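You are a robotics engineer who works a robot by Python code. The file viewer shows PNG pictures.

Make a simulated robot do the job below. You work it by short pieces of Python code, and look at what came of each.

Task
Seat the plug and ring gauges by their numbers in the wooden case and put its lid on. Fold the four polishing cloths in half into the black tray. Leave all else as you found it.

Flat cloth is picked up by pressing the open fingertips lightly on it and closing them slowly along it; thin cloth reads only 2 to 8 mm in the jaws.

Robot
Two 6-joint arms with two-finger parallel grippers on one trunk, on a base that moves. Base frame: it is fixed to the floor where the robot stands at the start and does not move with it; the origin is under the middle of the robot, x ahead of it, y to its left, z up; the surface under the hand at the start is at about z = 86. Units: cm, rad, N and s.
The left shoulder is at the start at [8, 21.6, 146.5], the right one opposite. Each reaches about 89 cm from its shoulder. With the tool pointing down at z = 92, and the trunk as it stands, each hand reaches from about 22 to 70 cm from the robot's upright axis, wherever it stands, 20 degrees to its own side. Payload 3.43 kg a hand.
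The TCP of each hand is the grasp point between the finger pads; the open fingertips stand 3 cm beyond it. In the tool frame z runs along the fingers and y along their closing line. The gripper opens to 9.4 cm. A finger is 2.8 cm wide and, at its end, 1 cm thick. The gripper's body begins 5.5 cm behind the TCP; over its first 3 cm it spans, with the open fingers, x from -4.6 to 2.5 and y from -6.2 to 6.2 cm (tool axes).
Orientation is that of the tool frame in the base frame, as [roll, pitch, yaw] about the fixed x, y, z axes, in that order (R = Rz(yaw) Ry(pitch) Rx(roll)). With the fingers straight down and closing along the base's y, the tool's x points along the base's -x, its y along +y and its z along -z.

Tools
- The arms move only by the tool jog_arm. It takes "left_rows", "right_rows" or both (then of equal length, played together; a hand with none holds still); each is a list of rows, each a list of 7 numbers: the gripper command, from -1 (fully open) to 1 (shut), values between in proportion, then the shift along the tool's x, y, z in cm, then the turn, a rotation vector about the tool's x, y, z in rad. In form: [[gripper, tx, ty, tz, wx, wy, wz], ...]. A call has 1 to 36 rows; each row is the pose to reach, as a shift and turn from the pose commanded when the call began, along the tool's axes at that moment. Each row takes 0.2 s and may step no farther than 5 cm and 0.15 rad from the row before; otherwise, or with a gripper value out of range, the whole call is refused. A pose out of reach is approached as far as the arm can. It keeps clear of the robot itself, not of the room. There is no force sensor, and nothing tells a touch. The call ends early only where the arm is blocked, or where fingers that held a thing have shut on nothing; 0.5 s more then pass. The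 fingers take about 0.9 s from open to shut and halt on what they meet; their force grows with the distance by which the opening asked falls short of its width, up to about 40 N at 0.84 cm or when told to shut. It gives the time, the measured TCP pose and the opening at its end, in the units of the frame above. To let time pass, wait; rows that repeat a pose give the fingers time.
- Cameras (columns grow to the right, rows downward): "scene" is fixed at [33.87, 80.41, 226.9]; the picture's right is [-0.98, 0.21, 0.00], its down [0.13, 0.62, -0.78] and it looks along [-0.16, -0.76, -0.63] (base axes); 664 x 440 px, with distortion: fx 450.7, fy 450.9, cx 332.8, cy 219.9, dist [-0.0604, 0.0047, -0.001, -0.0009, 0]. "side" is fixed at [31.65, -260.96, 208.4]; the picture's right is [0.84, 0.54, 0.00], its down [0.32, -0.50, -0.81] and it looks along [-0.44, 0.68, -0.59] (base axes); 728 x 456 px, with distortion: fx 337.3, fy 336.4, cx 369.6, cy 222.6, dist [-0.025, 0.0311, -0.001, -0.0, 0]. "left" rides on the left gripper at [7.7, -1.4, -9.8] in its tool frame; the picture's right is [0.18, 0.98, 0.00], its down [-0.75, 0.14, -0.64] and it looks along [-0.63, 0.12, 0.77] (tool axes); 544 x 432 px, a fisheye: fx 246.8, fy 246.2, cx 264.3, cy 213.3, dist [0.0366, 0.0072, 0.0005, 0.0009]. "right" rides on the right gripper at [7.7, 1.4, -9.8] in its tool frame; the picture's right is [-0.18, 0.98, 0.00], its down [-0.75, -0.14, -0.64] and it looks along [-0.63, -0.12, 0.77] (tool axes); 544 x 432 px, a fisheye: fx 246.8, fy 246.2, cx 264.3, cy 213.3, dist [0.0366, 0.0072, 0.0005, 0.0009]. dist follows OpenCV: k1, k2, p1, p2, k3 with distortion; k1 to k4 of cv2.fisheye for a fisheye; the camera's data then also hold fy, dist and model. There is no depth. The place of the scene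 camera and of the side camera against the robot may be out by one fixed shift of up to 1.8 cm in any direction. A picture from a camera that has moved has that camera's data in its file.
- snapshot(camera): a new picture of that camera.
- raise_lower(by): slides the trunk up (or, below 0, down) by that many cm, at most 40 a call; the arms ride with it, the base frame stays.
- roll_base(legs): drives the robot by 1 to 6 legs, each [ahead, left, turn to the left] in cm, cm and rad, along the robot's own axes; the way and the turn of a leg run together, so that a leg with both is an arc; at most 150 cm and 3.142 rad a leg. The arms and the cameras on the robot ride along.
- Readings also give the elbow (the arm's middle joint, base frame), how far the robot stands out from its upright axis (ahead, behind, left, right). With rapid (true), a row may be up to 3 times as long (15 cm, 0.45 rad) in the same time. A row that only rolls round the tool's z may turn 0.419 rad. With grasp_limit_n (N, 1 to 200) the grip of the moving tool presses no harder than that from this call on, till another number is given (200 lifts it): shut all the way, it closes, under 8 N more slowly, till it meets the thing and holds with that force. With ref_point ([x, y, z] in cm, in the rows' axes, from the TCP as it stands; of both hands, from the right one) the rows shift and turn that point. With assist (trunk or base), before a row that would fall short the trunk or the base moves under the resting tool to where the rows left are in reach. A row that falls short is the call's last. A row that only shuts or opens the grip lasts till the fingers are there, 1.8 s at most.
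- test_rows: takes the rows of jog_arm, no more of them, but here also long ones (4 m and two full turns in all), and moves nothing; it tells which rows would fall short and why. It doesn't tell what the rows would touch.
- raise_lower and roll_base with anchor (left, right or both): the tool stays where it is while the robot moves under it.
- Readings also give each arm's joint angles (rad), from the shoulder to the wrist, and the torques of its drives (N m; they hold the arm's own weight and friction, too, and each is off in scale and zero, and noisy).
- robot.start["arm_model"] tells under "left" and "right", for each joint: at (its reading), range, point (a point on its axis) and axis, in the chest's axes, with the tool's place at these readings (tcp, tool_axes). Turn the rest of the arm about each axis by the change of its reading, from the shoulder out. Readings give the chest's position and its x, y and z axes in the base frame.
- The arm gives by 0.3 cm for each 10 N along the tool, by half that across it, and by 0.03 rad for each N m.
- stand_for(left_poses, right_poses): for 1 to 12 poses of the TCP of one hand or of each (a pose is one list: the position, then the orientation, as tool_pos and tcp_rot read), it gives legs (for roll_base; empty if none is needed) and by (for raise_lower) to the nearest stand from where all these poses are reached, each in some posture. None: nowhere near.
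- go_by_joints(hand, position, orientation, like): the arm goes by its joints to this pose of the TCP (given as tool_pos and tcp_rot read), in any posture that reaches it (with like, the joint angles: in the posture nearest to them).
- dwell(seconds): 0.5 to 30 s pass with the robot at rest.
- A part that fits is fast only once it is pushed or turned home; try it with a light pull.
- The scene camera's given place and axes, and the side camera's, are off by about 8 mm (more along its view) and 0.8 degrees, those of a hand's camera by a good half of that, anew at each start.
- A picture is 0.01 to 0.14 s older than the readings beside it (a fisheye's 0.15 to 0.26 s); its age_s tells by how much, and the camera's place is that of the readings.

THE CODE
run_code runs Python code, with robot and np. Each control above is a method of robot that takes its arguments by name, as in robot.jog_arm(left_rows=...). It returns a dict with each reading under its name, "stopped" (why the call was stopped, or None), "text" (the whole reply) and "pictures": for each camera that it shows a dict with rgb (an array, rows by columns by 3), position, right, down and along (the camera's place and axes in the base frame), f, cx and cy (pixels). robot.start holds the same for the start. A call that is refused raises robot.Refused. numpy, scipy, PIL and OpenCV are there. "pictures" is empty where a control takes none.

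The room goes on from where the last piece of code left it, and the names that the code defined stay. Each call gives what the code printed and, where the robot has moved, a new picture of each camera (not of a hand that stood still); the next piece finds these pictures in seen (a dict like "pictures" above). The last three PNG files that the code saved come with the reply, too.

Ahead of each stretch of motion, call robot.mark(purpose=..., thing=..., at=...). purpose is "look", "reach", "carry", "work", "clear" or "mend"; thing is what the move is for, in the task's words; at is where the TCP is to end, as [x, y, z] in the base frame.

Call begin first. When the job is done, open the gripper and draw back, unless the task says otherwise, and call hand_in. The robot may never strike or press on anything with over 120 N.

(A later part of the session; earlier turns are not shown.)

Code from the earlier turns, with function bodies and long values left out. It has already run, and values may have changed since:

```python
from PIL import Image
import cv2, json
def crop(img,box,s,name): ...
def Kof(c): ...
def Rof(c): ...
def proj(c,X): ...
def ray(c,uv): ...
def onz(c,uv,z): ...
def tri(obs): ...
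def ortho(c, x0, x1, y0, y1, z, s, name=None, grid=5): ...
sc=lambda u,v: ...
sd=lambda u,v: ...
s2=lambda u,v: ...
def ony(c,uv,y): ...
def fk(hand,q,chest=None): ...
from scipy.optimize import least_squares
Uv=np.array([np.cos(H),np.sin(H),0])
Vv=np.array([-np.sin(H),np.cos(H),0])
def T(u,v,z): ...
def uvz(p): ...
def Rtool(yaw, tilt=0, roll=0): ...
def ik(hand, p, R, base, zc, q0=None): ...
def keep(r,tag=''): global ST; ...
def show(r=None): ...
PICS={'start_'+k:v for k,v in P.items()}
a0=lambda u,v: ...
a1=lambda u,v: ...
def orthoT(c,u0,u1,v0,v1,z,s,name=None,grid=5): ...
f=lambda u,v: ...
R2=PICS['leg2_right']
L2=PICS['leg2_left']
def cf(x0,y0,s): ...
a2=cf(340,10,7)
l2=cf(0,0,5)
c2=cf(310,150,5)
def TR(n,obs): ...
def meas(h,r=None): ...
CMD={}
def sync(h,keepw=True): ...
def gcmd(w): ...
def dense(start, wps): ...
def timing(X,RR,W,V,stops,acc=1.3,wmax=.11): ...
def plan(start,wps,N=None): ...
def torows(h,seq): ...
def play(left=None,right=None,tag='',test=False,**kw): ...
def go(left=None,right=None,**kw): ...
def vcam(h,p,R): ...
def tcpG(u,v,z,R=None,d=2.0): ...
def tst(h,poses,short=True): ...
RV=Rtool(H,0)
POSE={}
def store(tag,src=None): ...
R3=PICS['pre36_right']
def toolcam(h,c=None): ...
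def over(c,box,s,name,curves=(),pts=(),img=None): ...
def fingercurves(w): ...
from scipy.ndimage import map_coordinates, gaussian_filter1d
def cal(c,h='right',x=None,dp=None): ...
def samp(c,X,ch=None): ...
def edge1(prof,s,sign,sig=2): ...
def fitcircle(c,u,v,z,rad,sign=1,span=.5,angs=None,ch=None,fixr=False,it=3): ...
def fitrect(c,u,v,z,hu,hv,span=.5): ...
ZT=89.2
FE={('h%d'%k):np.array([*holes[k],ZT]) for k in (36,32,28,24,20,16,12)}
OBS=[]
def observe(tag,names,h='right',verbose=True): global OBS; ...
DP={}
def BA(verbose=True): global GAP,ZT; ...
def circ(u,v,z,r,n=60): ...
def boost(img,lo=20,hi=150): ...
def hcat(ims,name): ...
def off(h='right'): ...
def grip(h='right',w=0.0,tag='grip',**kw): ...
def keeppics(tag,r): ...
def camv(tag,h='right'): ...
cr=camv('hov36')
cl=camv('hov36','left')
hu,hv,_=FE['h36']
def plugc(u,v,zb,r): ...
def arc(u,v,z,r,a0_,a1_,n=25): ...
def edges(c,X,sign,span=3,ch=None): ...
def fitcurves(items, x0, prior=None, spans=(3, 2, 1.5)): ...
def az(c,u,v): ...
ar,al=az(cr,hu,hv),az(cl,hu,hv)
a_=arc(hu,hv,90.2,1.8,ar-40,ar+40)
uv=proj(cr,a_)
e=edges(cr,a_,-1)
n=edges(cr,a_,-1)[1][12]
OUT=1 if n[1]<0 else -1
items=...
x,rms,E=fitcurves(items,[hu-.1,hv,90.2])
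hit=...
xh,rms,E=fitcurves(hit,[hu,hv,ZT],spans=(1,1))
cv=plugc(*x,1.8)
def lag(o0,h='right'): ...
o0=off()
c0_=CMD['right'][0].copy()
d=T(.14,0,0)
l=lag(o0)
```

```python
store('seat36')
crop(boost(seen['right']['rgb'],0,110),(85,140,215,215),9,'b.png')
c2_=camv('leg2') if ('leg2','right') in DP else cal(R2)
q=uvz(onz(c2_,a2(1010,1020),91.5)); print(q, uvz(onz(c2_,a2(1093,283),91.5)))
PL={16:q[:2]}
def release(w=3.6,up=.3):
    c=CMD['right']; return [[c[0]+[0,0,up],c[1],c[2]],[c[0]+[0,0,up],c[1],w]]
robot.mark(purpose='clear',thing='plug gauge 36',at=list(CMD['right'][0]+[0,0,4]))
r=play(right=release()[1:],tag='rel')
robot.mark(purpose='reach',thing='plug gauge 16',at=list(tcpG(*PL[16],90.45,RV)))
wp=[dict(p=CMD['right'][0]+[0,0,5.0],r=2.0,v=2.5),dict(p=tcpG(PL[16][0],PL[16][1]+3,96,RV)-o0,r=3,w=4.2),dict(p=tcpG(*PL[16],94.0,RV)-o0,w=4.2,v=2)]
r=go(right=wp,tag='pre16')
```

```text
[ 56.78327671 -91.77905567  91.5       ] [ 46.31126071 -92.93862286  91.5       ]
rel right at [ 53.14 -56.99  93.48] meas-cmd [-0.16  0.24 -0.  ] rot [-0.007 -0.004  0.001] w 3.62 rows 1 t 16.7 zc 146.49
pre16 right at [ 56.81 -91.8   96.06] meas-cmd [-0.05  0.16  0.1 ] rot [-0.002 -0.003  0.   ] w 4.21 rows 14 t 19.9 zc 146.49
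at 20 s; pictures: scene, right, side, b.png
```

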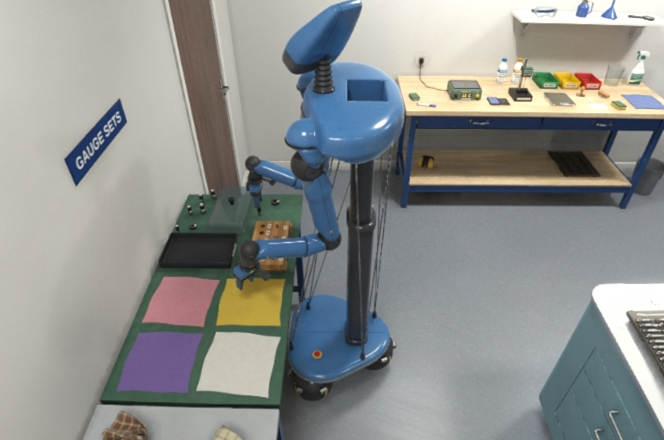

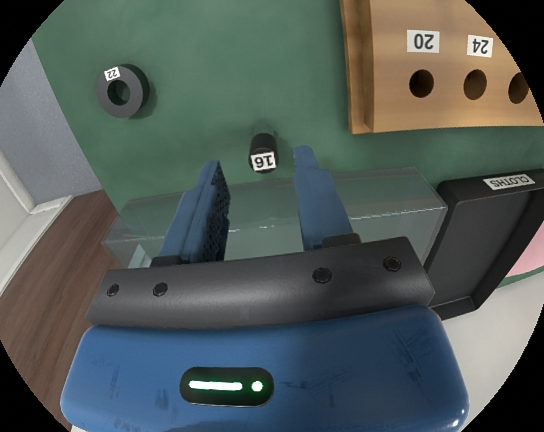

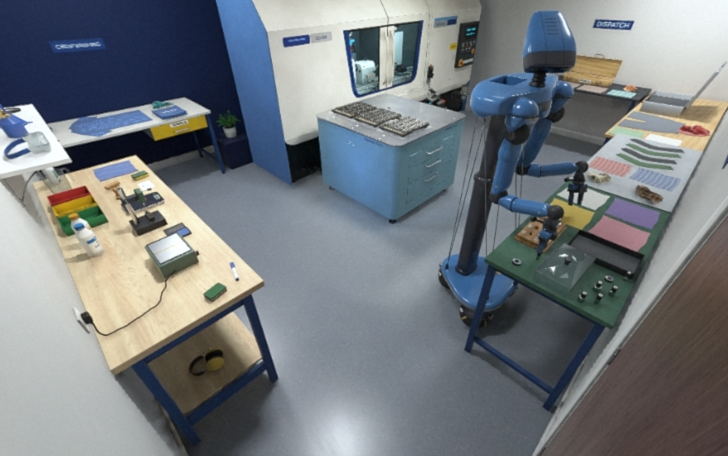

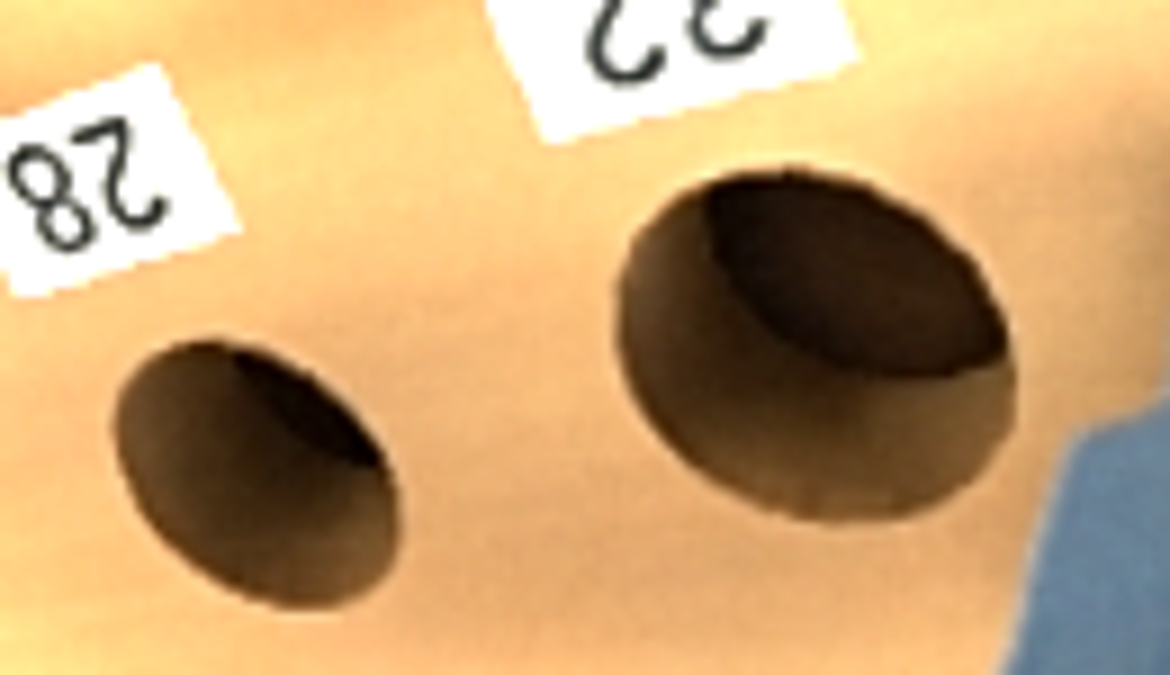

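```python
store('pre16')
observe('seat36',['h32','h28','h24','h20','h16','h12','l36','l32','l28','l24','l22'],verbose=False)
observe('pre16',['h24','h20','l24','l20'],verbose=False); BA()
c=camv('seat36'); f=cf(85,140,9)
for z in (87.6,87.4,87.2,87.0,86.8):
    print(z,[round(float(np.linalg.norm(uvz(onz(c,f(*p),z))[:2]-FE['h32'][:2])),2) for p in [(720,255),(800,345),(900,377),(980,368)]])
from scipy import ndimage as ndi
def label_at(c,u,v,z,name=None,half=1.8,thr=None):
    s=40; im=orthoT(c,u-half,u+half,v-half,v+half,z,s); g=im.astype(float).min(2)
    hi=np.percentile(g,97); m=g>(thr or .5*(hi+np.percentile(g,20)))
    lab,n=ndi.label(ndi.binary_closing(m,iterations=3)); sz=ndi.sum(m,lab,range(1,n+1)); m=lab==(np.argmax(sz)+1)
    pts=np.argwhere(m)[:,::-1].astype(np.float32); (cx,cy),(w,h),an=cv2.minAreaRect(pts)
    if name: Image.fromarray(im).resize((432,432),Image.BICUBIC).save(name)
    return np.array([u+half-(cy+.5)/s,v+half-(cx+.5)/s]),(round(w/s,2),round(h/s,2),round(an))
c=camv('pre16'); q,sz=label_at(c,*PL[16],91.5,'b.png'); print(q,sz)
print(label_at(cal(R3),46.38,-92.62,91.5))
TR('16 top',[(c,proj(c,T(*q,91.5))[0]),(cal(R2),a2(1010,1020))])
over(c,(235,115,295,185),10,'a.png',plugc(*q,86.1,.8))
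```

```text
cal [-0.1872  0.377  -0.097   0.0027  0.0024  0.0016] [ 0.5908 -0.0198 -0.2848  0.0035 -0.0045 -0.0057] ZT 89.36 gap 0.1 rms 0.67
sd [0.0738 0.0316 0.1357 0.0012 0.0011 0.0012 0.0888 0.0961 0.1648 0.0019 0.002  0.0017 0.1404 0.0428]
{'g36r': [0.01, -0.01, 0.0], 'hov36l': [-0.01, -0.01, -0.01], 'hov36r': [-0.01, -0.0, 0.18], 'leg1r': [0.02, 0.04, -0.04], 'pre16r': [-0.03, 0.08, 0.03], 'pre36l': [0.01, 0.01, 0.01], 'pre36r': [-0.0, -0.06, -0.04], 'seat36r': [0.02, 0.0, 0.01], 'startr': [0.03, -0.01, -0.04]}
{'h36': [53.21, -57.12], 'h32': [53.2, -63.12], 'h28': [53.2, -68.81], 'h24': [53.19, -74.32], 'h20': [53.18, -79.5], 'h16': [46.03, -57.11], 'h12': [46.02, -62.48], 'l22': [42.43, -70.28], 'l14': [42.41, -78.28]}
87.6 [1.4, 1.31, 1.35, 1.48]
87.4 [1.5, 1.46, 1.48, 1.56]
87.2 [1.61, 1.62, 1.62, 1.65]
87.0 [1.73, 1.77, 1.75, 1.75]
86.8 [1.85, 1.92, 1.89, 1.85]
[ 56.8082769  -91.51655558] (1.5, 1.17, 0)
(array([ 46.33 , -92.645]), (1.23, 1.57, 90))
16 top [ 56.92 -91.54  91.28] [0.0, 0.0]
at 20 s; pictures: b.png, a.png
```

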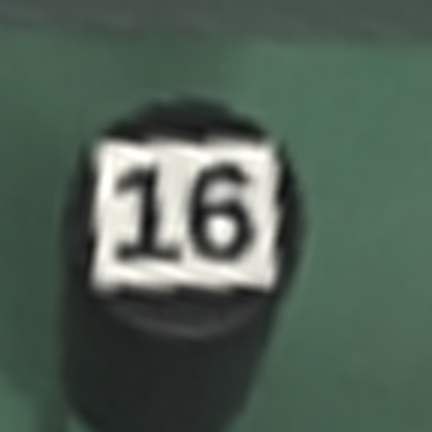

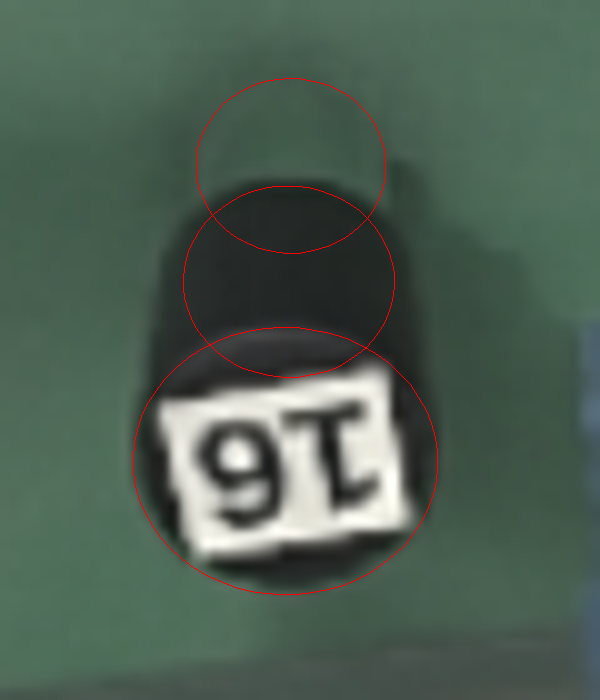

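```python
ZB=86.0
def snap(tag,cams=('right','left')):
    for k in cams: PICS[tag+'_'+k]=robot.snapshot(camera=k)['pictures'][k]
    POSE[tag]={h:(*meas(h),ST[h+'_width']) for h in ('left','right')}
def pick(n,q,R,zg=90.45):
    o=off(); pg=tcpG(q[0],q[1],zg,R)-o
    robot.mark(purpose='reach',thing='plug gauge %d'%n,at=list(pg+o))
    seq=plan(CMD['right'],[dict(p=pg+[0,0,2.2],R=R,r=1.5,v=2),dict(p=pg,w=3.4,v=1.6)])
    play(right=seq+[[pg,R,0.0]],tag='g%d'%n); snap('g%d'%n,('right',))
    p,Rm=meas('right'); global INH
    INH=Rm.T@(T(q[0],q[1],ZB)-p); INH[1]=INH[1]*0+ (Rm.T@(T(q[0],q[1],ZB)-T(q[0],q[1],zg)))[1]
    print('in hand',INH.round(2))
    return 1.8<ST['right_width']<2.2
def carry(n,R,via,lift=6.6,gap=.6):
    o=off(); Rm=meas('right')[1]@CMD['right'][1].T@R
    hu,hv,_=FE['h%d'%n]; tgt=T(hu,hv,ZT+gap)-Rm@INH-o
    zc=CMD['right'][0][2]+lift
    wp=[dict(p=CMD['right'][0]+[0,0,lift],r=3.0,v=3)]+[dict(p=T(u,v,zc),r=8) for u,v in via]+[dict(p=np.r_[tgt[:2],zc],R=R,r=2.0),dict(p=tgt,v=1.5)]
    t=go(right=wp,test=True)['text']
    if 'every row' not in t: print(t); return False
    robot.mark(purpose='carry',thing='plug gauge %d'%n,at=list(tgt+o-[0,0,gap+2.2]))
    go(right=wp,tag='hov%d'%n); snap('hov%d'%n); return True
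if pick(16,(56.87,-91.53),RV): carry(16,RV,[])
```

```text
g16 right at [ 56.84 -91.48  92.44] meas-cmd [-0.07  0.21  0.09] rot [-0.002  0.     0.   ] w 1.85 rows 5 t 21.8 zc 146.49
in hand [-0.03  0.01  6.44]
hov16 right at [ 45.94 -57.15  96.33] meas-cmd [-0.13  0.16  0.02] rot [-0.004  0.001  0.   ] w 1.85 rows 15 t 25.1 zc 146.49
at 25 s; pictures: scene, right, side
```

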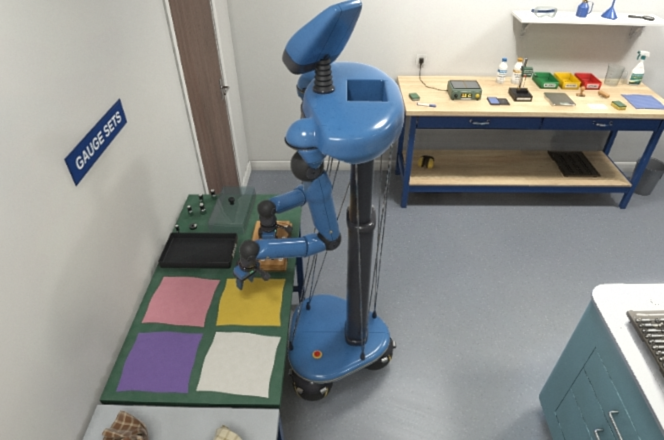

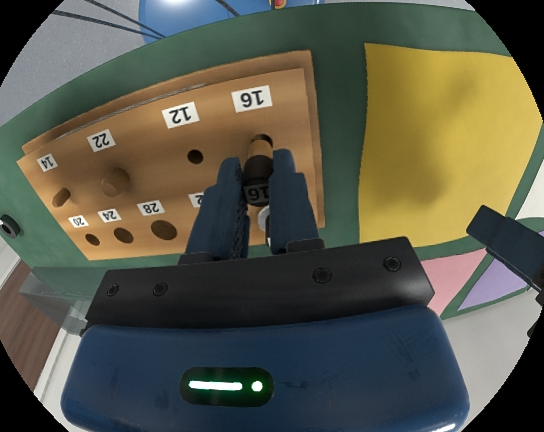

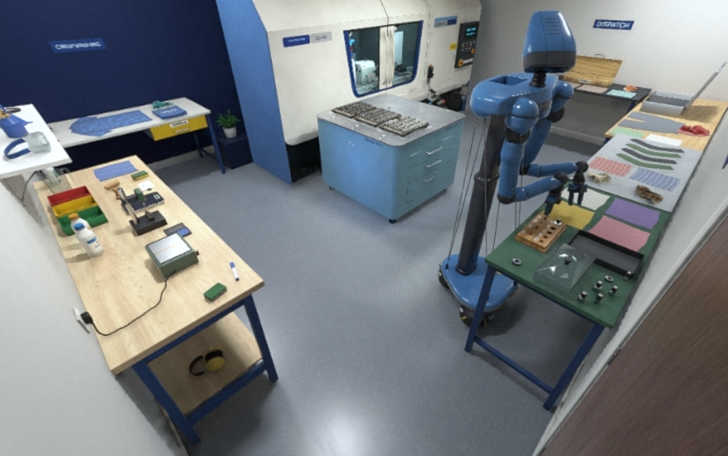

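```python
def measure(n,rf,lf,tag=None,useleft=True):
    tag=tag or 'hov%d'%n
    observe(tag,rf,verbose=False)
    if lf: observe(tag,lf,'left',verbose=False)
    BA(False); print('obs',[(o[1][0],o[2]) for o in OBS if o[0]==tag],'dp',uvz(DP[(tag,'right')][:3]).round(2),'ZT',round(ZT,2))
    cr=camv(tag); cl=camv(tag,'left'); hu,hv,_=FE['h%d'%n]; rad=n/20
    p,Rm,_=POSE[tag]['right']; b=uvz(p+DP[(tag,'right')][:3]+Rm@INH); print('expected',(b-[hu,hv,ZT]).round(3))
    ar,al=az(cr,hu,hv),az(cl,hu,hv)
    items=[(cr,lambda x:arc(x[0],x[1],x[2],rad,ar-45,ar+45),1,None)]
    if useleft: items.append((cl,lambda x:arc(x[0],x[1],x[2],rad,al-50,al+50),1,None))
    x,rms,E=fitcurves(items,b+[0,0,.1],prior=[.3,.3,.12],spans=(2,1.5,1)); print('fit',(x-[hu,hv,ZT]).round(3),'rms',round(rms,2))
    ims=[]
    for c in (cr,cl):
        uv=proj(c,T(hu,hv,ZT+1.5))[0].astype(int); hw=32 if c is cr else 26
        box=(uv[0]-hw,uv[1]-hw,uv[0]+hw,uv[1]+hw); s=600/(2*hw)
        ims.append(over(c,box,s,None,[circ(*x,rad),circ(hu,hv,ZT,rad+.04)],img=boost(c['rgb'],0,200)))
    hcat(ims,'a.png'); return x-[hu,hv,ZT]
d16=measure(16,['h28','h24','h20','h12','l28','l24','l16','l12','l22','l14'],['h12','l36','l16','l12','l22','l32','l28'])
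```

```text
obs [('r', 'h28'), ('r', 'h24'), ('r', 'h20'), ('r', 'h12'), ('r', 'l16'), ('r', 'l12'), ('r', 'l22'), ('l', 'l36'), ('l', 'l16'), ('l', 'l12'), ('l', 'l22'), ('l', 'l32'), ('l', 'l28')] dp [0.06 0.03 0.44] ZT 89.34
expected [ 0.015 -0.015  0.983]
fit [ 0.032 -0.073  0.84 ] rms 0.33
at 25 s; pictures: a.png
```

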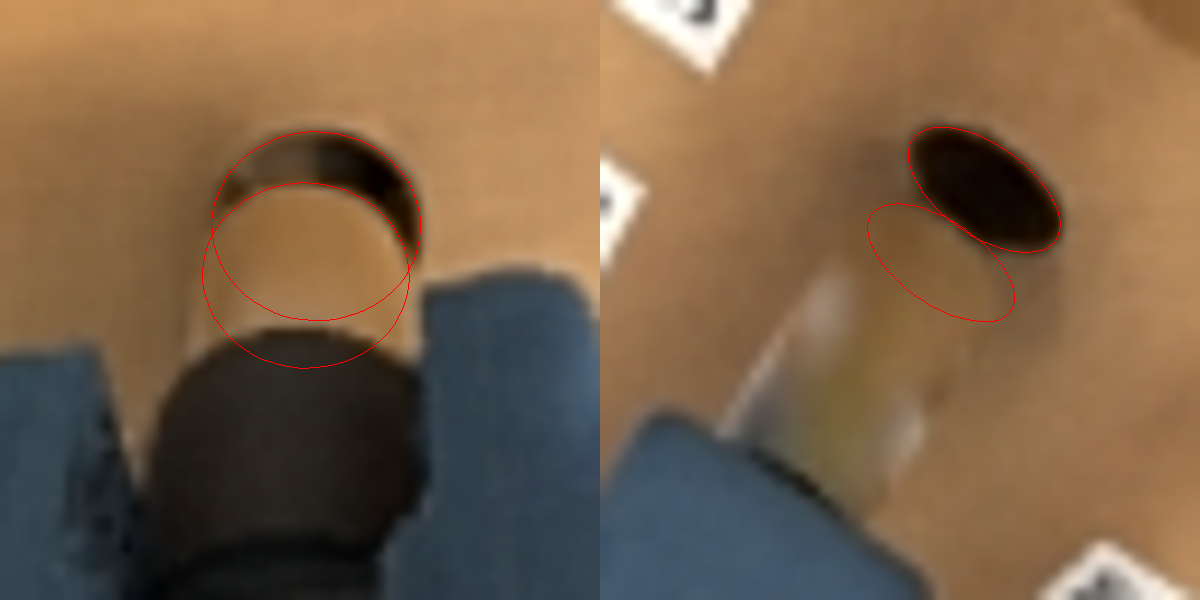

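```python
print(PICS['hov16_right']['age_s'],seen['right']['age_s'],ST['time_s'])
r=robot.snapshot(camera='right'); print(r['time_s'],r['right_tool_pos'],ST['right_tool_pos'],np.abs(r['pictures']['right']['rgb'].astype(float)-PICS['hov16_right']['rgb']).mean())
def snap(tag,cams=('right','left'),wait=True):
    global ST
    if wait: ST=robot.dwell(seconds=.5)
    for k in cams: PICS[tag+'_'+k]=robot.snapshot(camera=k)['pictures'][k]
    POSE[tag]={h:(*meas(h),ST[h+'_width']) for h in ('left','right')}
OBS=[o for o in OBS if not (o[0] in('hov16','hov36') and o[1]=='right')]
snap('hov16'); show()
d16=measure(16,['h28','h24','h20','h12','l28','l24','l16','l12','l22','l14'],['h12','l36','l16','l12','l22','l32','l28'])
```

```text
0.206 0.206 25.1
Traceback (most recent call last):
  File "code30", line 3, in <module>
    r=robot.snapshot(camera='right'); print(r['time_s'],r['right_tool_pos'],ST['right_tool_pos'],np.abs(r['pictures']['right']['rgb'].astype(float)-PICS['hov16_right']['rgb']).mean())
                                            ~^^^^^^^^^^
KeyError: 'time_s'
at 25 s; pictures: none, as the robot has not moved
```

```python
print(r['text'],np.abs(r['pictures']['right']['rgb'].astype(float)-PICS['hov16_right']['rgb']).mean())
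def snap(tag,cams=('right','left'),wait=True):
    global ST
    if wait: ST=robot.dwell(seconds=.5)
    for k in cams: PICS[tag+'_'+k]=robot.snapshot(camera=k)['pictures'][k]
    POSE[tag]={h:(*meas(h),ST[h+'_width']) for h in ('left','right')}
OBS=[o for o in OBS if not (o[0] in('hov16','hov36') and o[1]=='right')]
snap('hov16'); show()
d16=measure(16,['h28','h24','h20','h12','l28','l24','l16','l12','l22','l14'],['h12','l36','l16','l12','l22','l32','l28'])
```

```text
taken 5.790300755718954
t 25.6 base uv [ 19.07 -64.5 ] h -0.225 zc 146.49
  left [ 53.91 -36.86  96.97] [3.14  0.302 2.234] w 4.61
  right [ 45.96 -57.15  96.31] [-3.138  0.     2.929] w 1.85
obs [('r', 'h28'), ('r', 'h24'), ('r', 'h20'), ('r', 'h12'), ('r', 'l28'), ('r', 'l24'), ('r', 'l16'), ('r', 'l12'), ('r', 'l22'), ('r', 'l14'), ('l', 'l36'), ('l', 'l16'), ('l', 'l12'), ('l', 'l22'), ('l', 'l32'), ('l', 'l28')] dp [ 0.01 -0.01 -0.01] ZT 89.38
expected [-0.016 -0.067  0.482]
fit [-0.093 -0.081  0.547] rms 0.16
at 26 s; pictures: scene, side, a.png
```

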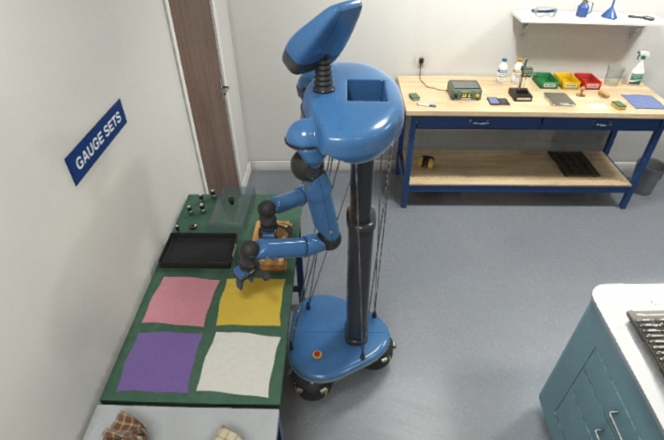

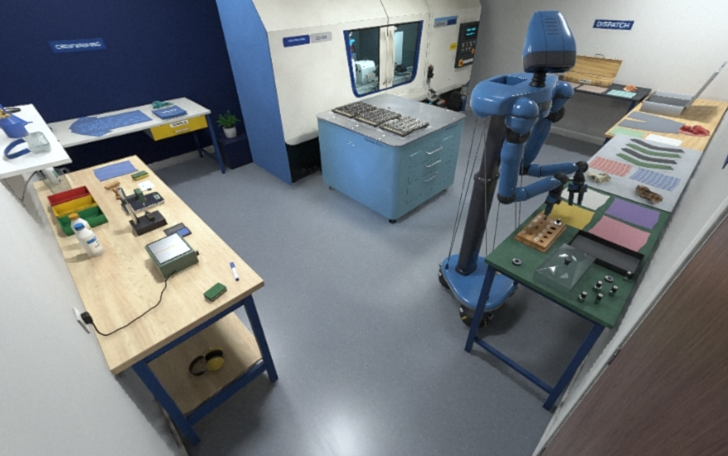

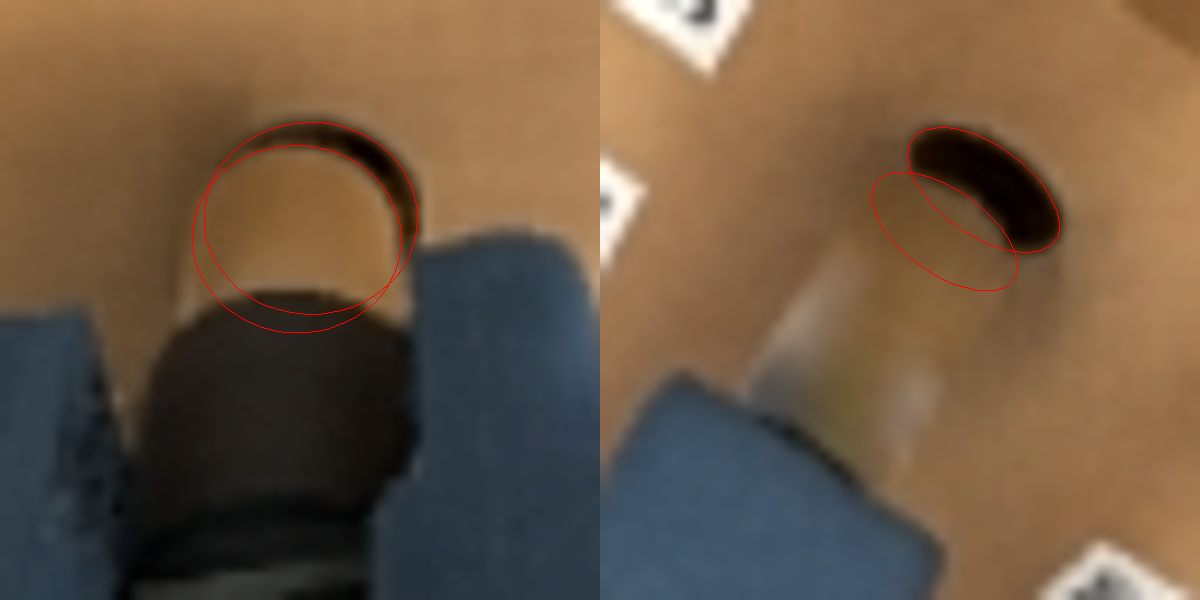

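```python
def insert(n,d):
    global o0
    o0=off(); c0_=CMD['right'][0].copy(); Rc=CMD['right'][1]; gap=d[2]-.05; dd=T(-d[0],-d[1],0)
    robot.mark(purpose='work',thing='plug gauge %d'%n,at=list(c0_+o0+dd-[0,0,gap+2.2]))
    play(right=[[c0_+dd+[0,0,z],Rc,0.0] for z in (-.3*gap,-.75*gap,-gap-.2,-gap-.6)],tag='in'); l=lag(o0); print(l.round(2),ST['right_joint torques'])
    if l[2]>.15: print('CAUGHT'); return False
    play(right=[[c0_+dd+[0,0,z-gap],Rc,0.0] for z in (-1.15,-1.8,-2.25,-2.5)],tag='seat'); l=lag(o0); print(l.round(2),ST['right_joint torques'])
    print('depth',round(c0_[2]+o0[2]-gap-meas('right')[0][2],2)); return l[2]<.5
ok=insert(16,d16); print(ok)
c=camv('pre16'); print(fitcircle(c,50.2,-102.2,87.2,1.1,span=.35),fitcircle(cal(R2),50.2,-102.2,87.2,1.1,span=.35),fitcircle(cal(R2),50.2,-102.2,87.2,2.3,sign=-1,span=.35,ch=[0,0,1]))
```

```text
in right at [ 46.1  -57.03  95.21] meas-cmd [-0.07  0.19 -0.01] rot [-0.004  0.001  0.   ] w 1.85 rows 4 t 26.7 zc 146.49
[ 0.05  0.03 -0.  ] [-0.18, 7.76, -0.05, 7.36, -0.05, 0.12, -0.05]
seat right at [ 46.05 -57.03  93.63] meas-cmd [-0.12  0.2   0.31] rot [-0.004 -0.001  0.   ] w 1.85 rows 4 t 27.8 zc 146.51
[-0.01  0.04  0.32] [-0.55, 5.54, -0.18, 4.0, -0.02, 0.38, -0.04]
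depth 2.18
True
(np.float64(50.151575493645474), np.float64(-102.17062221071795), np.float64(1.0915415756622049), 0.006480086234956661, 0.8333333333333334) (np.float64(50.16583018363754), np.float64(-102.31026786372884), np.float64(1.0823257290589585), 0.006549446807261439, 0.9583333333333334) (np.float64(50.16544022016256), np.float64(-102.31458826435056), np.float64(2.2066576051262863), 0.007946015618585545, 0.9027777777777778)
at 28 s; pictures: scene, right, side
```

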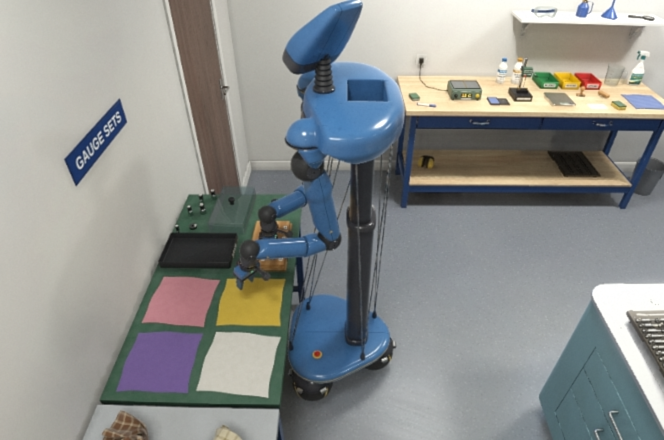

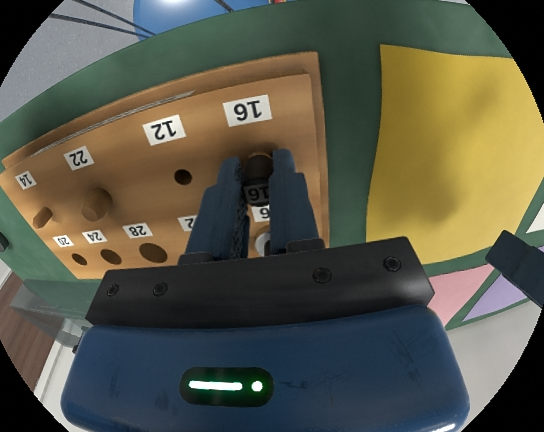

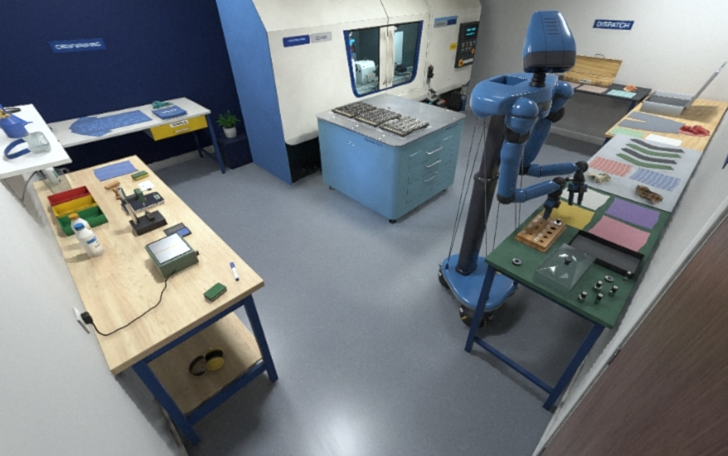

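```python
def letgo(thing,w=3.4):
    robot.mark(purpose='clear',thing=thing,at=list(CMD['right'][0]+[0,0,4]))
    play(right=release(w)[1:],tag='rel')
letgo('plug gauge 16')
RG=np.array([50.16,-102.22])
robot.mark(purpose='reach',thing='ring gauge 22',at=list(T(*RG,89.25)))
wp=[dict(p=CMD['right'][0]+[0,0,4.6],r=2.0,v=2.5),dict(p=T(RG[0],RG[1]+3,97.5)-o0,r=6,w=6.2),dict(p=T(*RG,92.0)-o0,w=6.2,v=2.5)]
t=go(right=wp,test=True)['text']; print(t)
if 'every row' in t:
    r=go(right=wp,tag='pre22'); snap('pre22',('right',))
    c=cal(PICS['pre22_right'])
    fi=fitcircle(c,*RG,87.2,1.1,span=.3); print(np.round(fi,3))
    over(c,(200,90,330,220),7,'a.png',[circ(fi[0],fi[1],87.2,1.1),circ(fi[0],fi[1],87.2,2.25),circ(fi[0],fi[1],86,2.25)],img=boost(c['rgb'],0,150))
```

```text
rel right at [ 46.06 -57.01  93.59] meas-cmd [-0.1   0.22 -0.03] rot [-0.004 -0.001  0.   ] w 3.35 rows 1 t 28.6 zc 146.47
every row is in reach
pre22 right at [  50.19 -102.23   92.05] meas-cmd [-0.08  0.15  0.05] rot [0.002 0.002 0.001] w 6.05 rows 17 t 32.4 zc 146.48
[  50.201 -102.124    1.095    0.01     0.819]
at 33 s; pictures: scene, right, side, a.png
```

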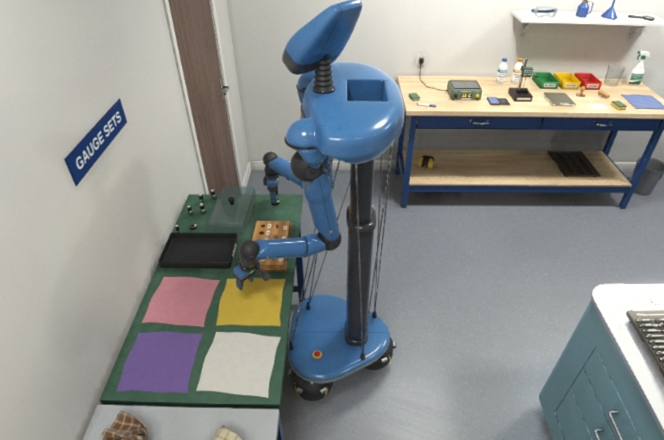

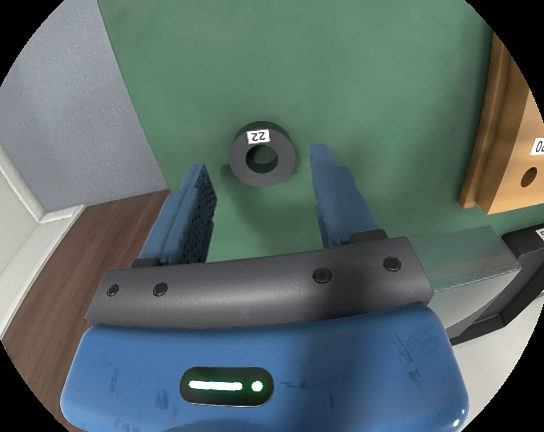

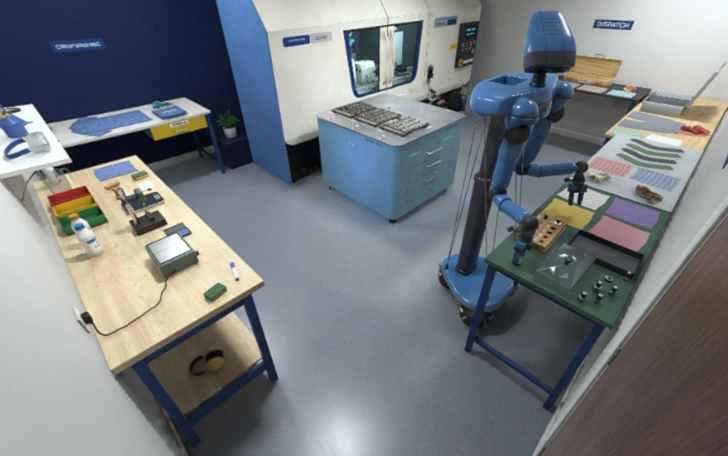

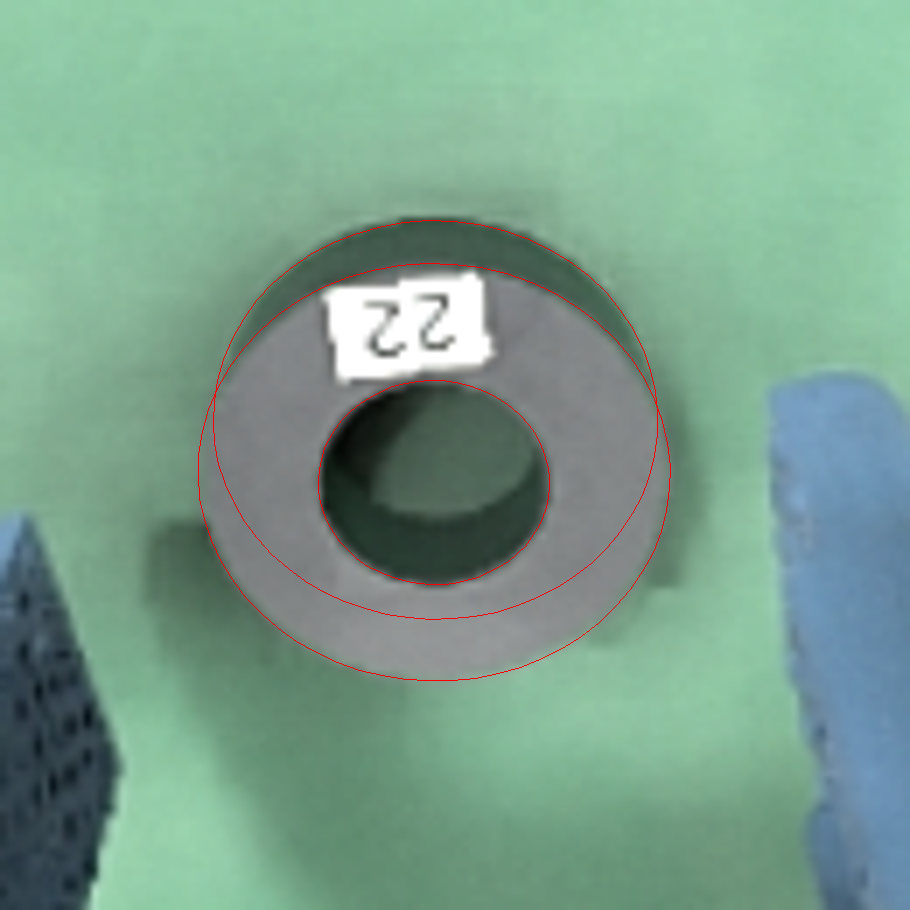

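```python
f=cf(345,30,5); c=camv('pre36')
PEG={22:np.array([FE['h16'][0]-.025,FE['l22'][1]]),14:np.array([FE['h16'][0]-.04,FE['l14'][1]])}
for n,p in ((22,(892,530)),(14,(562,545))):
    for z in (91.4,91.6,91.8,92): print(n,z,(uvz(onz(c,f(*p),z))[:2]-PEG[n]).round(2))
ims=[]
for tag,n in (('pre36',22),('pre36',14),('hov16',22),('hov16',14)):
    c=camv(tag); uv=proj(c,T(*PEG[n],90.5))[0].astype(int); rr=n/20-.04
    ims.append(over(c,(uv[0]-22,uv[1]-22,uv[0]+22,uv[1]+22),7.5,None,[circ(*PEG[n],ZT,rr),circ(*PEG[n],ZT+2.4,rr-.3)]))
hcat(ims,'a.png')
```

```text
22 91.4 [0.23 0.06]
22 91.6 [ 0.13 -0.22]
22 91.8 [ 0.03 -0.51]
22 92 [-0.08 -0.8 ]
14 91.4 [0.25 0.03]
14 91.6 [ 0.15 -0.15]
14 91.8 [ 0.05 -0.33]
14 92 [-0.05 -0.51]
at 33 s; pictures: a.png
```

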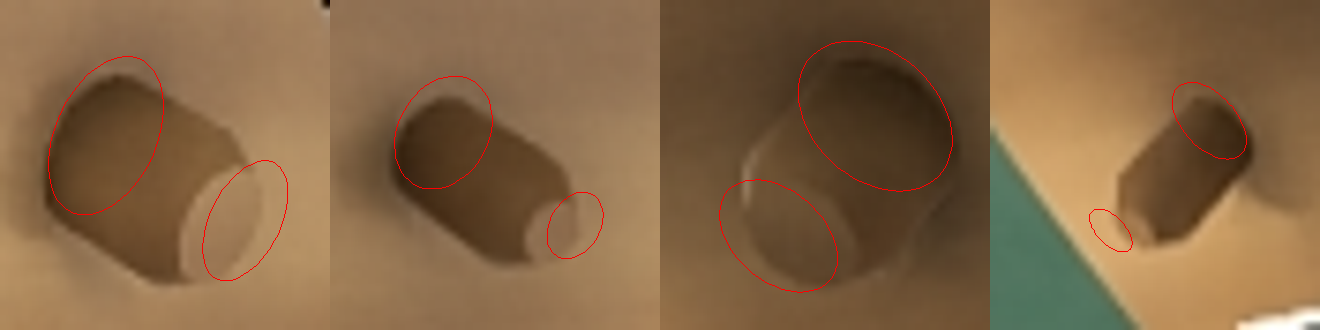

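```python
for n in (22,14):
    its=[]
    for tag in ('pre36','g36','hov16'):
        if tag=='g36' and n==22: continue
        c=camv(tag); a=az(c,*PEG[n]); its.append((c,lambda x,a=a:arc(x[0],x[1],ZT,x[2],a-80,a+80),-1,None))
    x,rms,E=fitcurves(its,[PEG[n][0]+.24,PEG[n][1]+.03,n/20-.04],prior=[.3,.3,.02],spans=(1.5,1)); print(n,x.round(3),rms); PEG[n]=x[:2]
ims=[]
for tag,n in (('pre36',22),('pre36',14),('hov16',22),('hov16',14)):
    c=camv(tag); uv=proj(c,T(*PEG[n],90.5))[0].astype(int); rr=n/20-.04
    ims.append(over(c,(uv[0]-22,uv[1]-22,uv[0]+22,uv[1]+22),7.5,None,[circ(*PEG[n],ZT,rr),circ(*PEG[n],ZT+2.0,rr-.3)]))
hcat(ims,'a.png')
o=off(); RG=np.array(fi[:2]); pg=T(*RG,89.25)-o
robot.mark(purpose='reach',thing='ring gauge 22',at=list(pg+o))
seq=plan(CMD['right'],[dict(p=pg,w=5.6,v=1.3)])
play(right=seq+[[pg,RV,0.0]],tag='g22')
if 4.1<ST['right_width']<4.7:
    p,Rm=meas('right'); INH=Rm.T@(T(*RG,ZB)-p); INH[1]=0; print(INH)
    o=off(); tgt=T(*PEG[22],ZT+2.0+.4)-Rm@INH-o; zc=CMD['right'][0][2]+7.0
    wp=[dict(p=CMD['right'][0]+[0,0,7.0],r=5,v=3),dict(p=np.r_[tgt[:2],zc],r=1.2),dict(p=tgt,v=1.2)]
    t=go(right=wp,test=True)['text']; print(t)
    if 'every row' in t:
        robot.mark(purpose='carry',thing='ring gauge 22',at=list(tgt+o-[0,0,2.4]))
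        go(right=wp,tag='hov22'); snap('hov22')
```

```text
22 [ 46.215 -70.301   1.061] 0.12834837841033725
14 [ 46.197 -78.312   0.649] 0.12701639714235485
g22 right at [  50.23 -102.09   89.25] meas-cmd [-0.03  0.21  0.06] rot [0.001 0.002 0.001] w 4.3 rows 4 t 34.8 zc 146.48
[0.01912618 0.         3.25003047]
every row is in reach
hov22 right at [ 46.19 -70.32  95.01] meas-cmd [-0.08  0.2   0.04] rot [ 0. -0.  0.] w 4.3 rows 13 t 37.9 zc 146.48
at 38 s; pictures: scene, right, side, a.png
```

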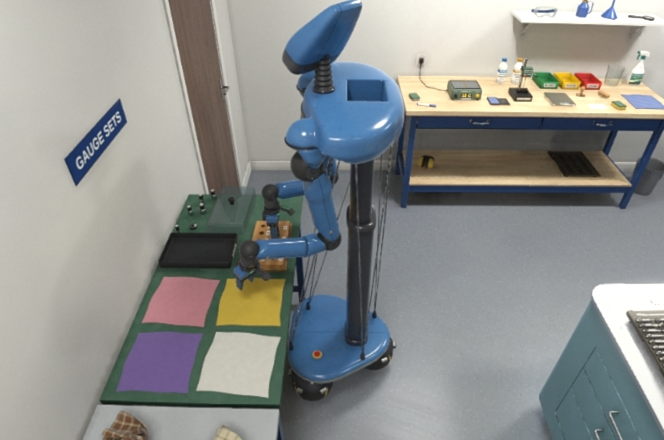

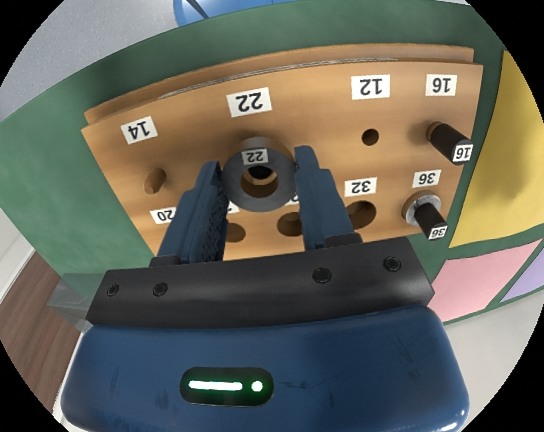

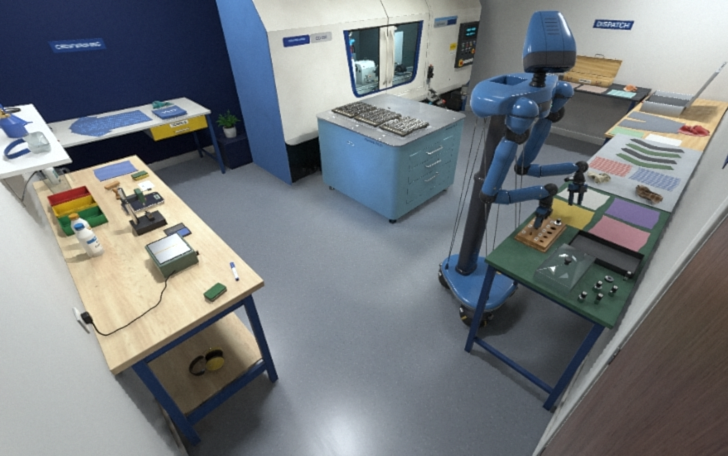

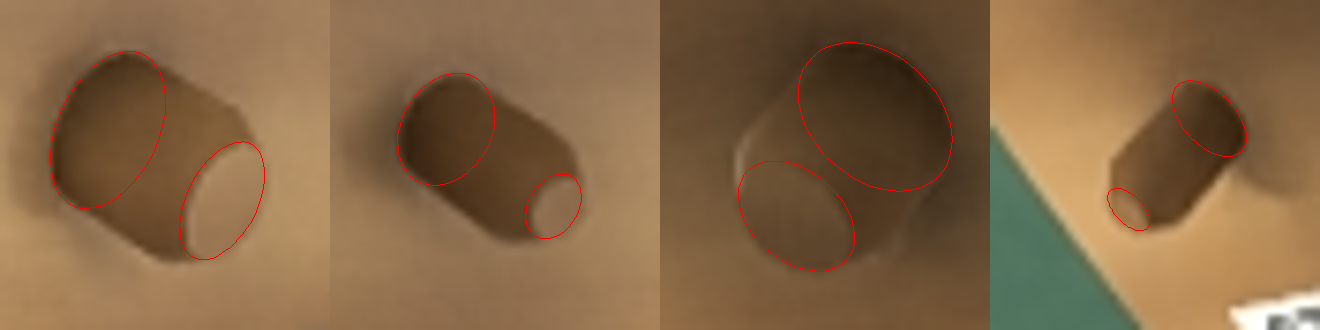

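```python
def measure_ring(n,rf):
    tag='hov%d'%n; observe(tag,rf,verbose=False); BA(False)
    c=camv(tag); p,Rm,_=POSE[tag]['right']; b=uvz(p+DP[(tag,'right')][:3]+Rm@INH)
    print('dp',uvz(DP[(tag,'right')][:3]).round(2),'expected',(b-[*PEG[n],ZT]).round(3))
    f=fitcircle(c,b[0],b[1],b[2]+1.2,n/20,span=.25,ch=[-.6,0,1.6]); print('bore',np.round(f,3),(np.array(f[:2])-PEG[n]).round(3))
    ims=[]; ro=n/20+1.15
    for cc,hw in ((c,50),(cal(PICS[tag+'_left'],'left'),36)):
        uv=proj(cc,T(*PEG[n],ZT+2.5))[0].astype(int)
        ims.append(over(cc,(uv[0]-hw,uv[1]-hw,uv[0]+hw,uv[1]+hw),300/hw,None,[circ(*f[:2],b[2]+1.2,n/20),circ(*f[:2],b[2]+1.2,ro),circ(*f[:2],b[2],ro),circ(*PEG[n],ZT+2,n/20-.34)],img=boost(cc['rgb'],0,150)))
    hcat(ims,'a.png'); return np.r_[np.array(f[:2])-PEG[n],b[2]-ZT]
d22=measure_ring(22,['l22','l14','l12','l16','h12','l32','l36'])
```

```text
dp [ 0.01  0.02 -0.01] expected [-0.025  0.02   2.376]
bore [ 46.192 -70.319   1.095   0.011   0.861] [-0.023 -0.018]
at 38 s; pictures: a.png
```

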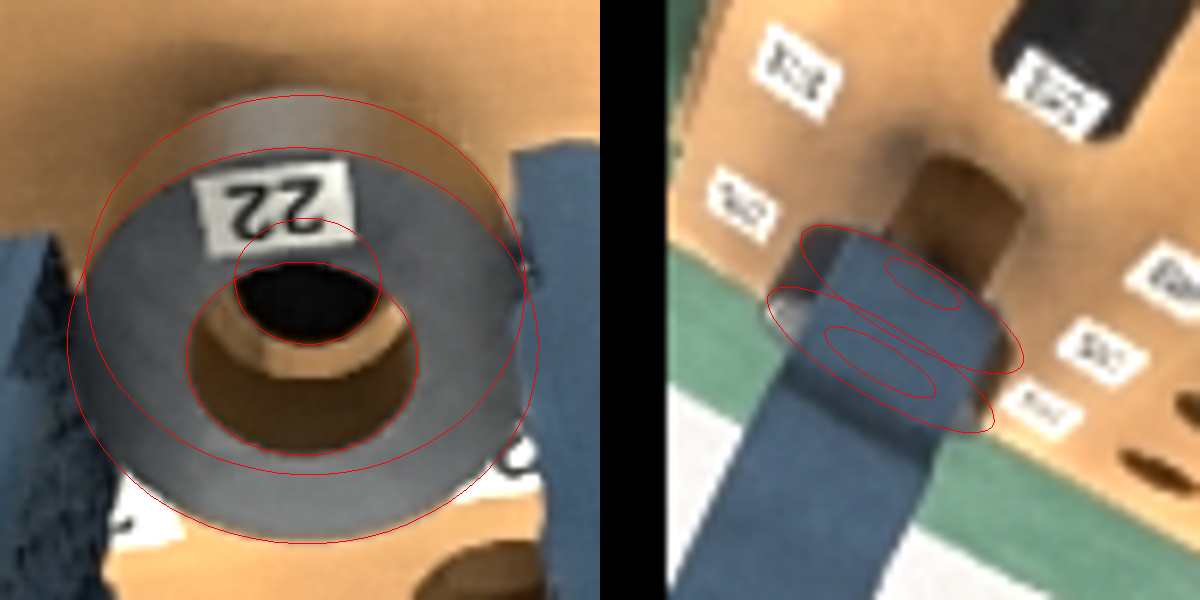

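```python
def insert_ring(n,d):
    global o0
    o0=off(); c0_=CMD['right'][0].copy(); Rc=CMD['right'][1]; dd=T(-d[0],-d[1],0); gap=d[2]-2.0
    robot.mark(purpose='work',thing='ring gauge %d'%n,at=list(c0_+o0+dd-[0,0,d[2]]))
    play(right=[[c0_+dd+[0,0,z],Rc,0.0] for z in (-.2,-gap-.15,-gap-.55,-gap-.9)],tag='in'); l=lag(o0); print(l.round(2))
    if l[2]>.15: print('CAUGHT'); return False
    play(right=[[c0_+dd+[0,0,z-gap],Rc,0.0] for z in (-1.4,-1.9,-2.2)],tag='seat'); l=lag(o0); print(l.round(2))
    print('left to top',round(d[2]-(c0_[2]+o0[2]-meas('right')[0][2]),2)); return l[2]<.4
print(insert_ring(22,d22))
cl2=cal(L2,'left')
for n,p in ((32,(279,1028)),(24,(382,1183)),(20,(121,1059))): PL[n]=uvz(onz(cl2,l2(*p),91.4))[:2]
PL[12]=uvz(onz(cal(R2),c2(795,775),91.4))[:2]
PL[28]=uvz(onz(cl2,l2(28,862),88.6))[:2]
print(PL)
print('knob',uvz(onz(cal(R2),c2(742,594),95.3)),'lid far', uvz(onz(cl2,l2(712,893),92.3)),uvz(onz(cl2,l2(20,800),92.3)))
```

```text
in right at [ 46.24 -70.29  93.73] meas-cmd [-0.05  0.21  0.04] rot [-0.    -0.002  0.   ] w 4.3 rows 4 t 39.5 zc 146.49
[ 0.03 -0.01 -0.  ]
seat right at [ 46.24 -70.29  92.65] meas-cmd [-0.05  0.21  0.26] rot [-0.    -0.002  0.001] w 4.3 rows 3 t 40.3 zc 146.5
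[ 0.03 -0.01  0.22]
left to top 0.02
True
{16: array([ 56.78327671, -91.77905567]), 32: array([ 86.29010099, -93.92971719]), 24: array([ 92.36135038, -92.35596482]), 20: array([  88.86083071, -102.45561551]), 12: array([ 94.51943965, -76.52869638]), 28: array([  83.41266985, -107.02015967])}
knob [ 70.44044537 -92.7559535   95.3       ] lid far [ 79.34847258 -78.04856382  92.3       ] [  78.54527515 -100.3563884    92.3       ]
at 40 s; pictures: scene, right, side
```

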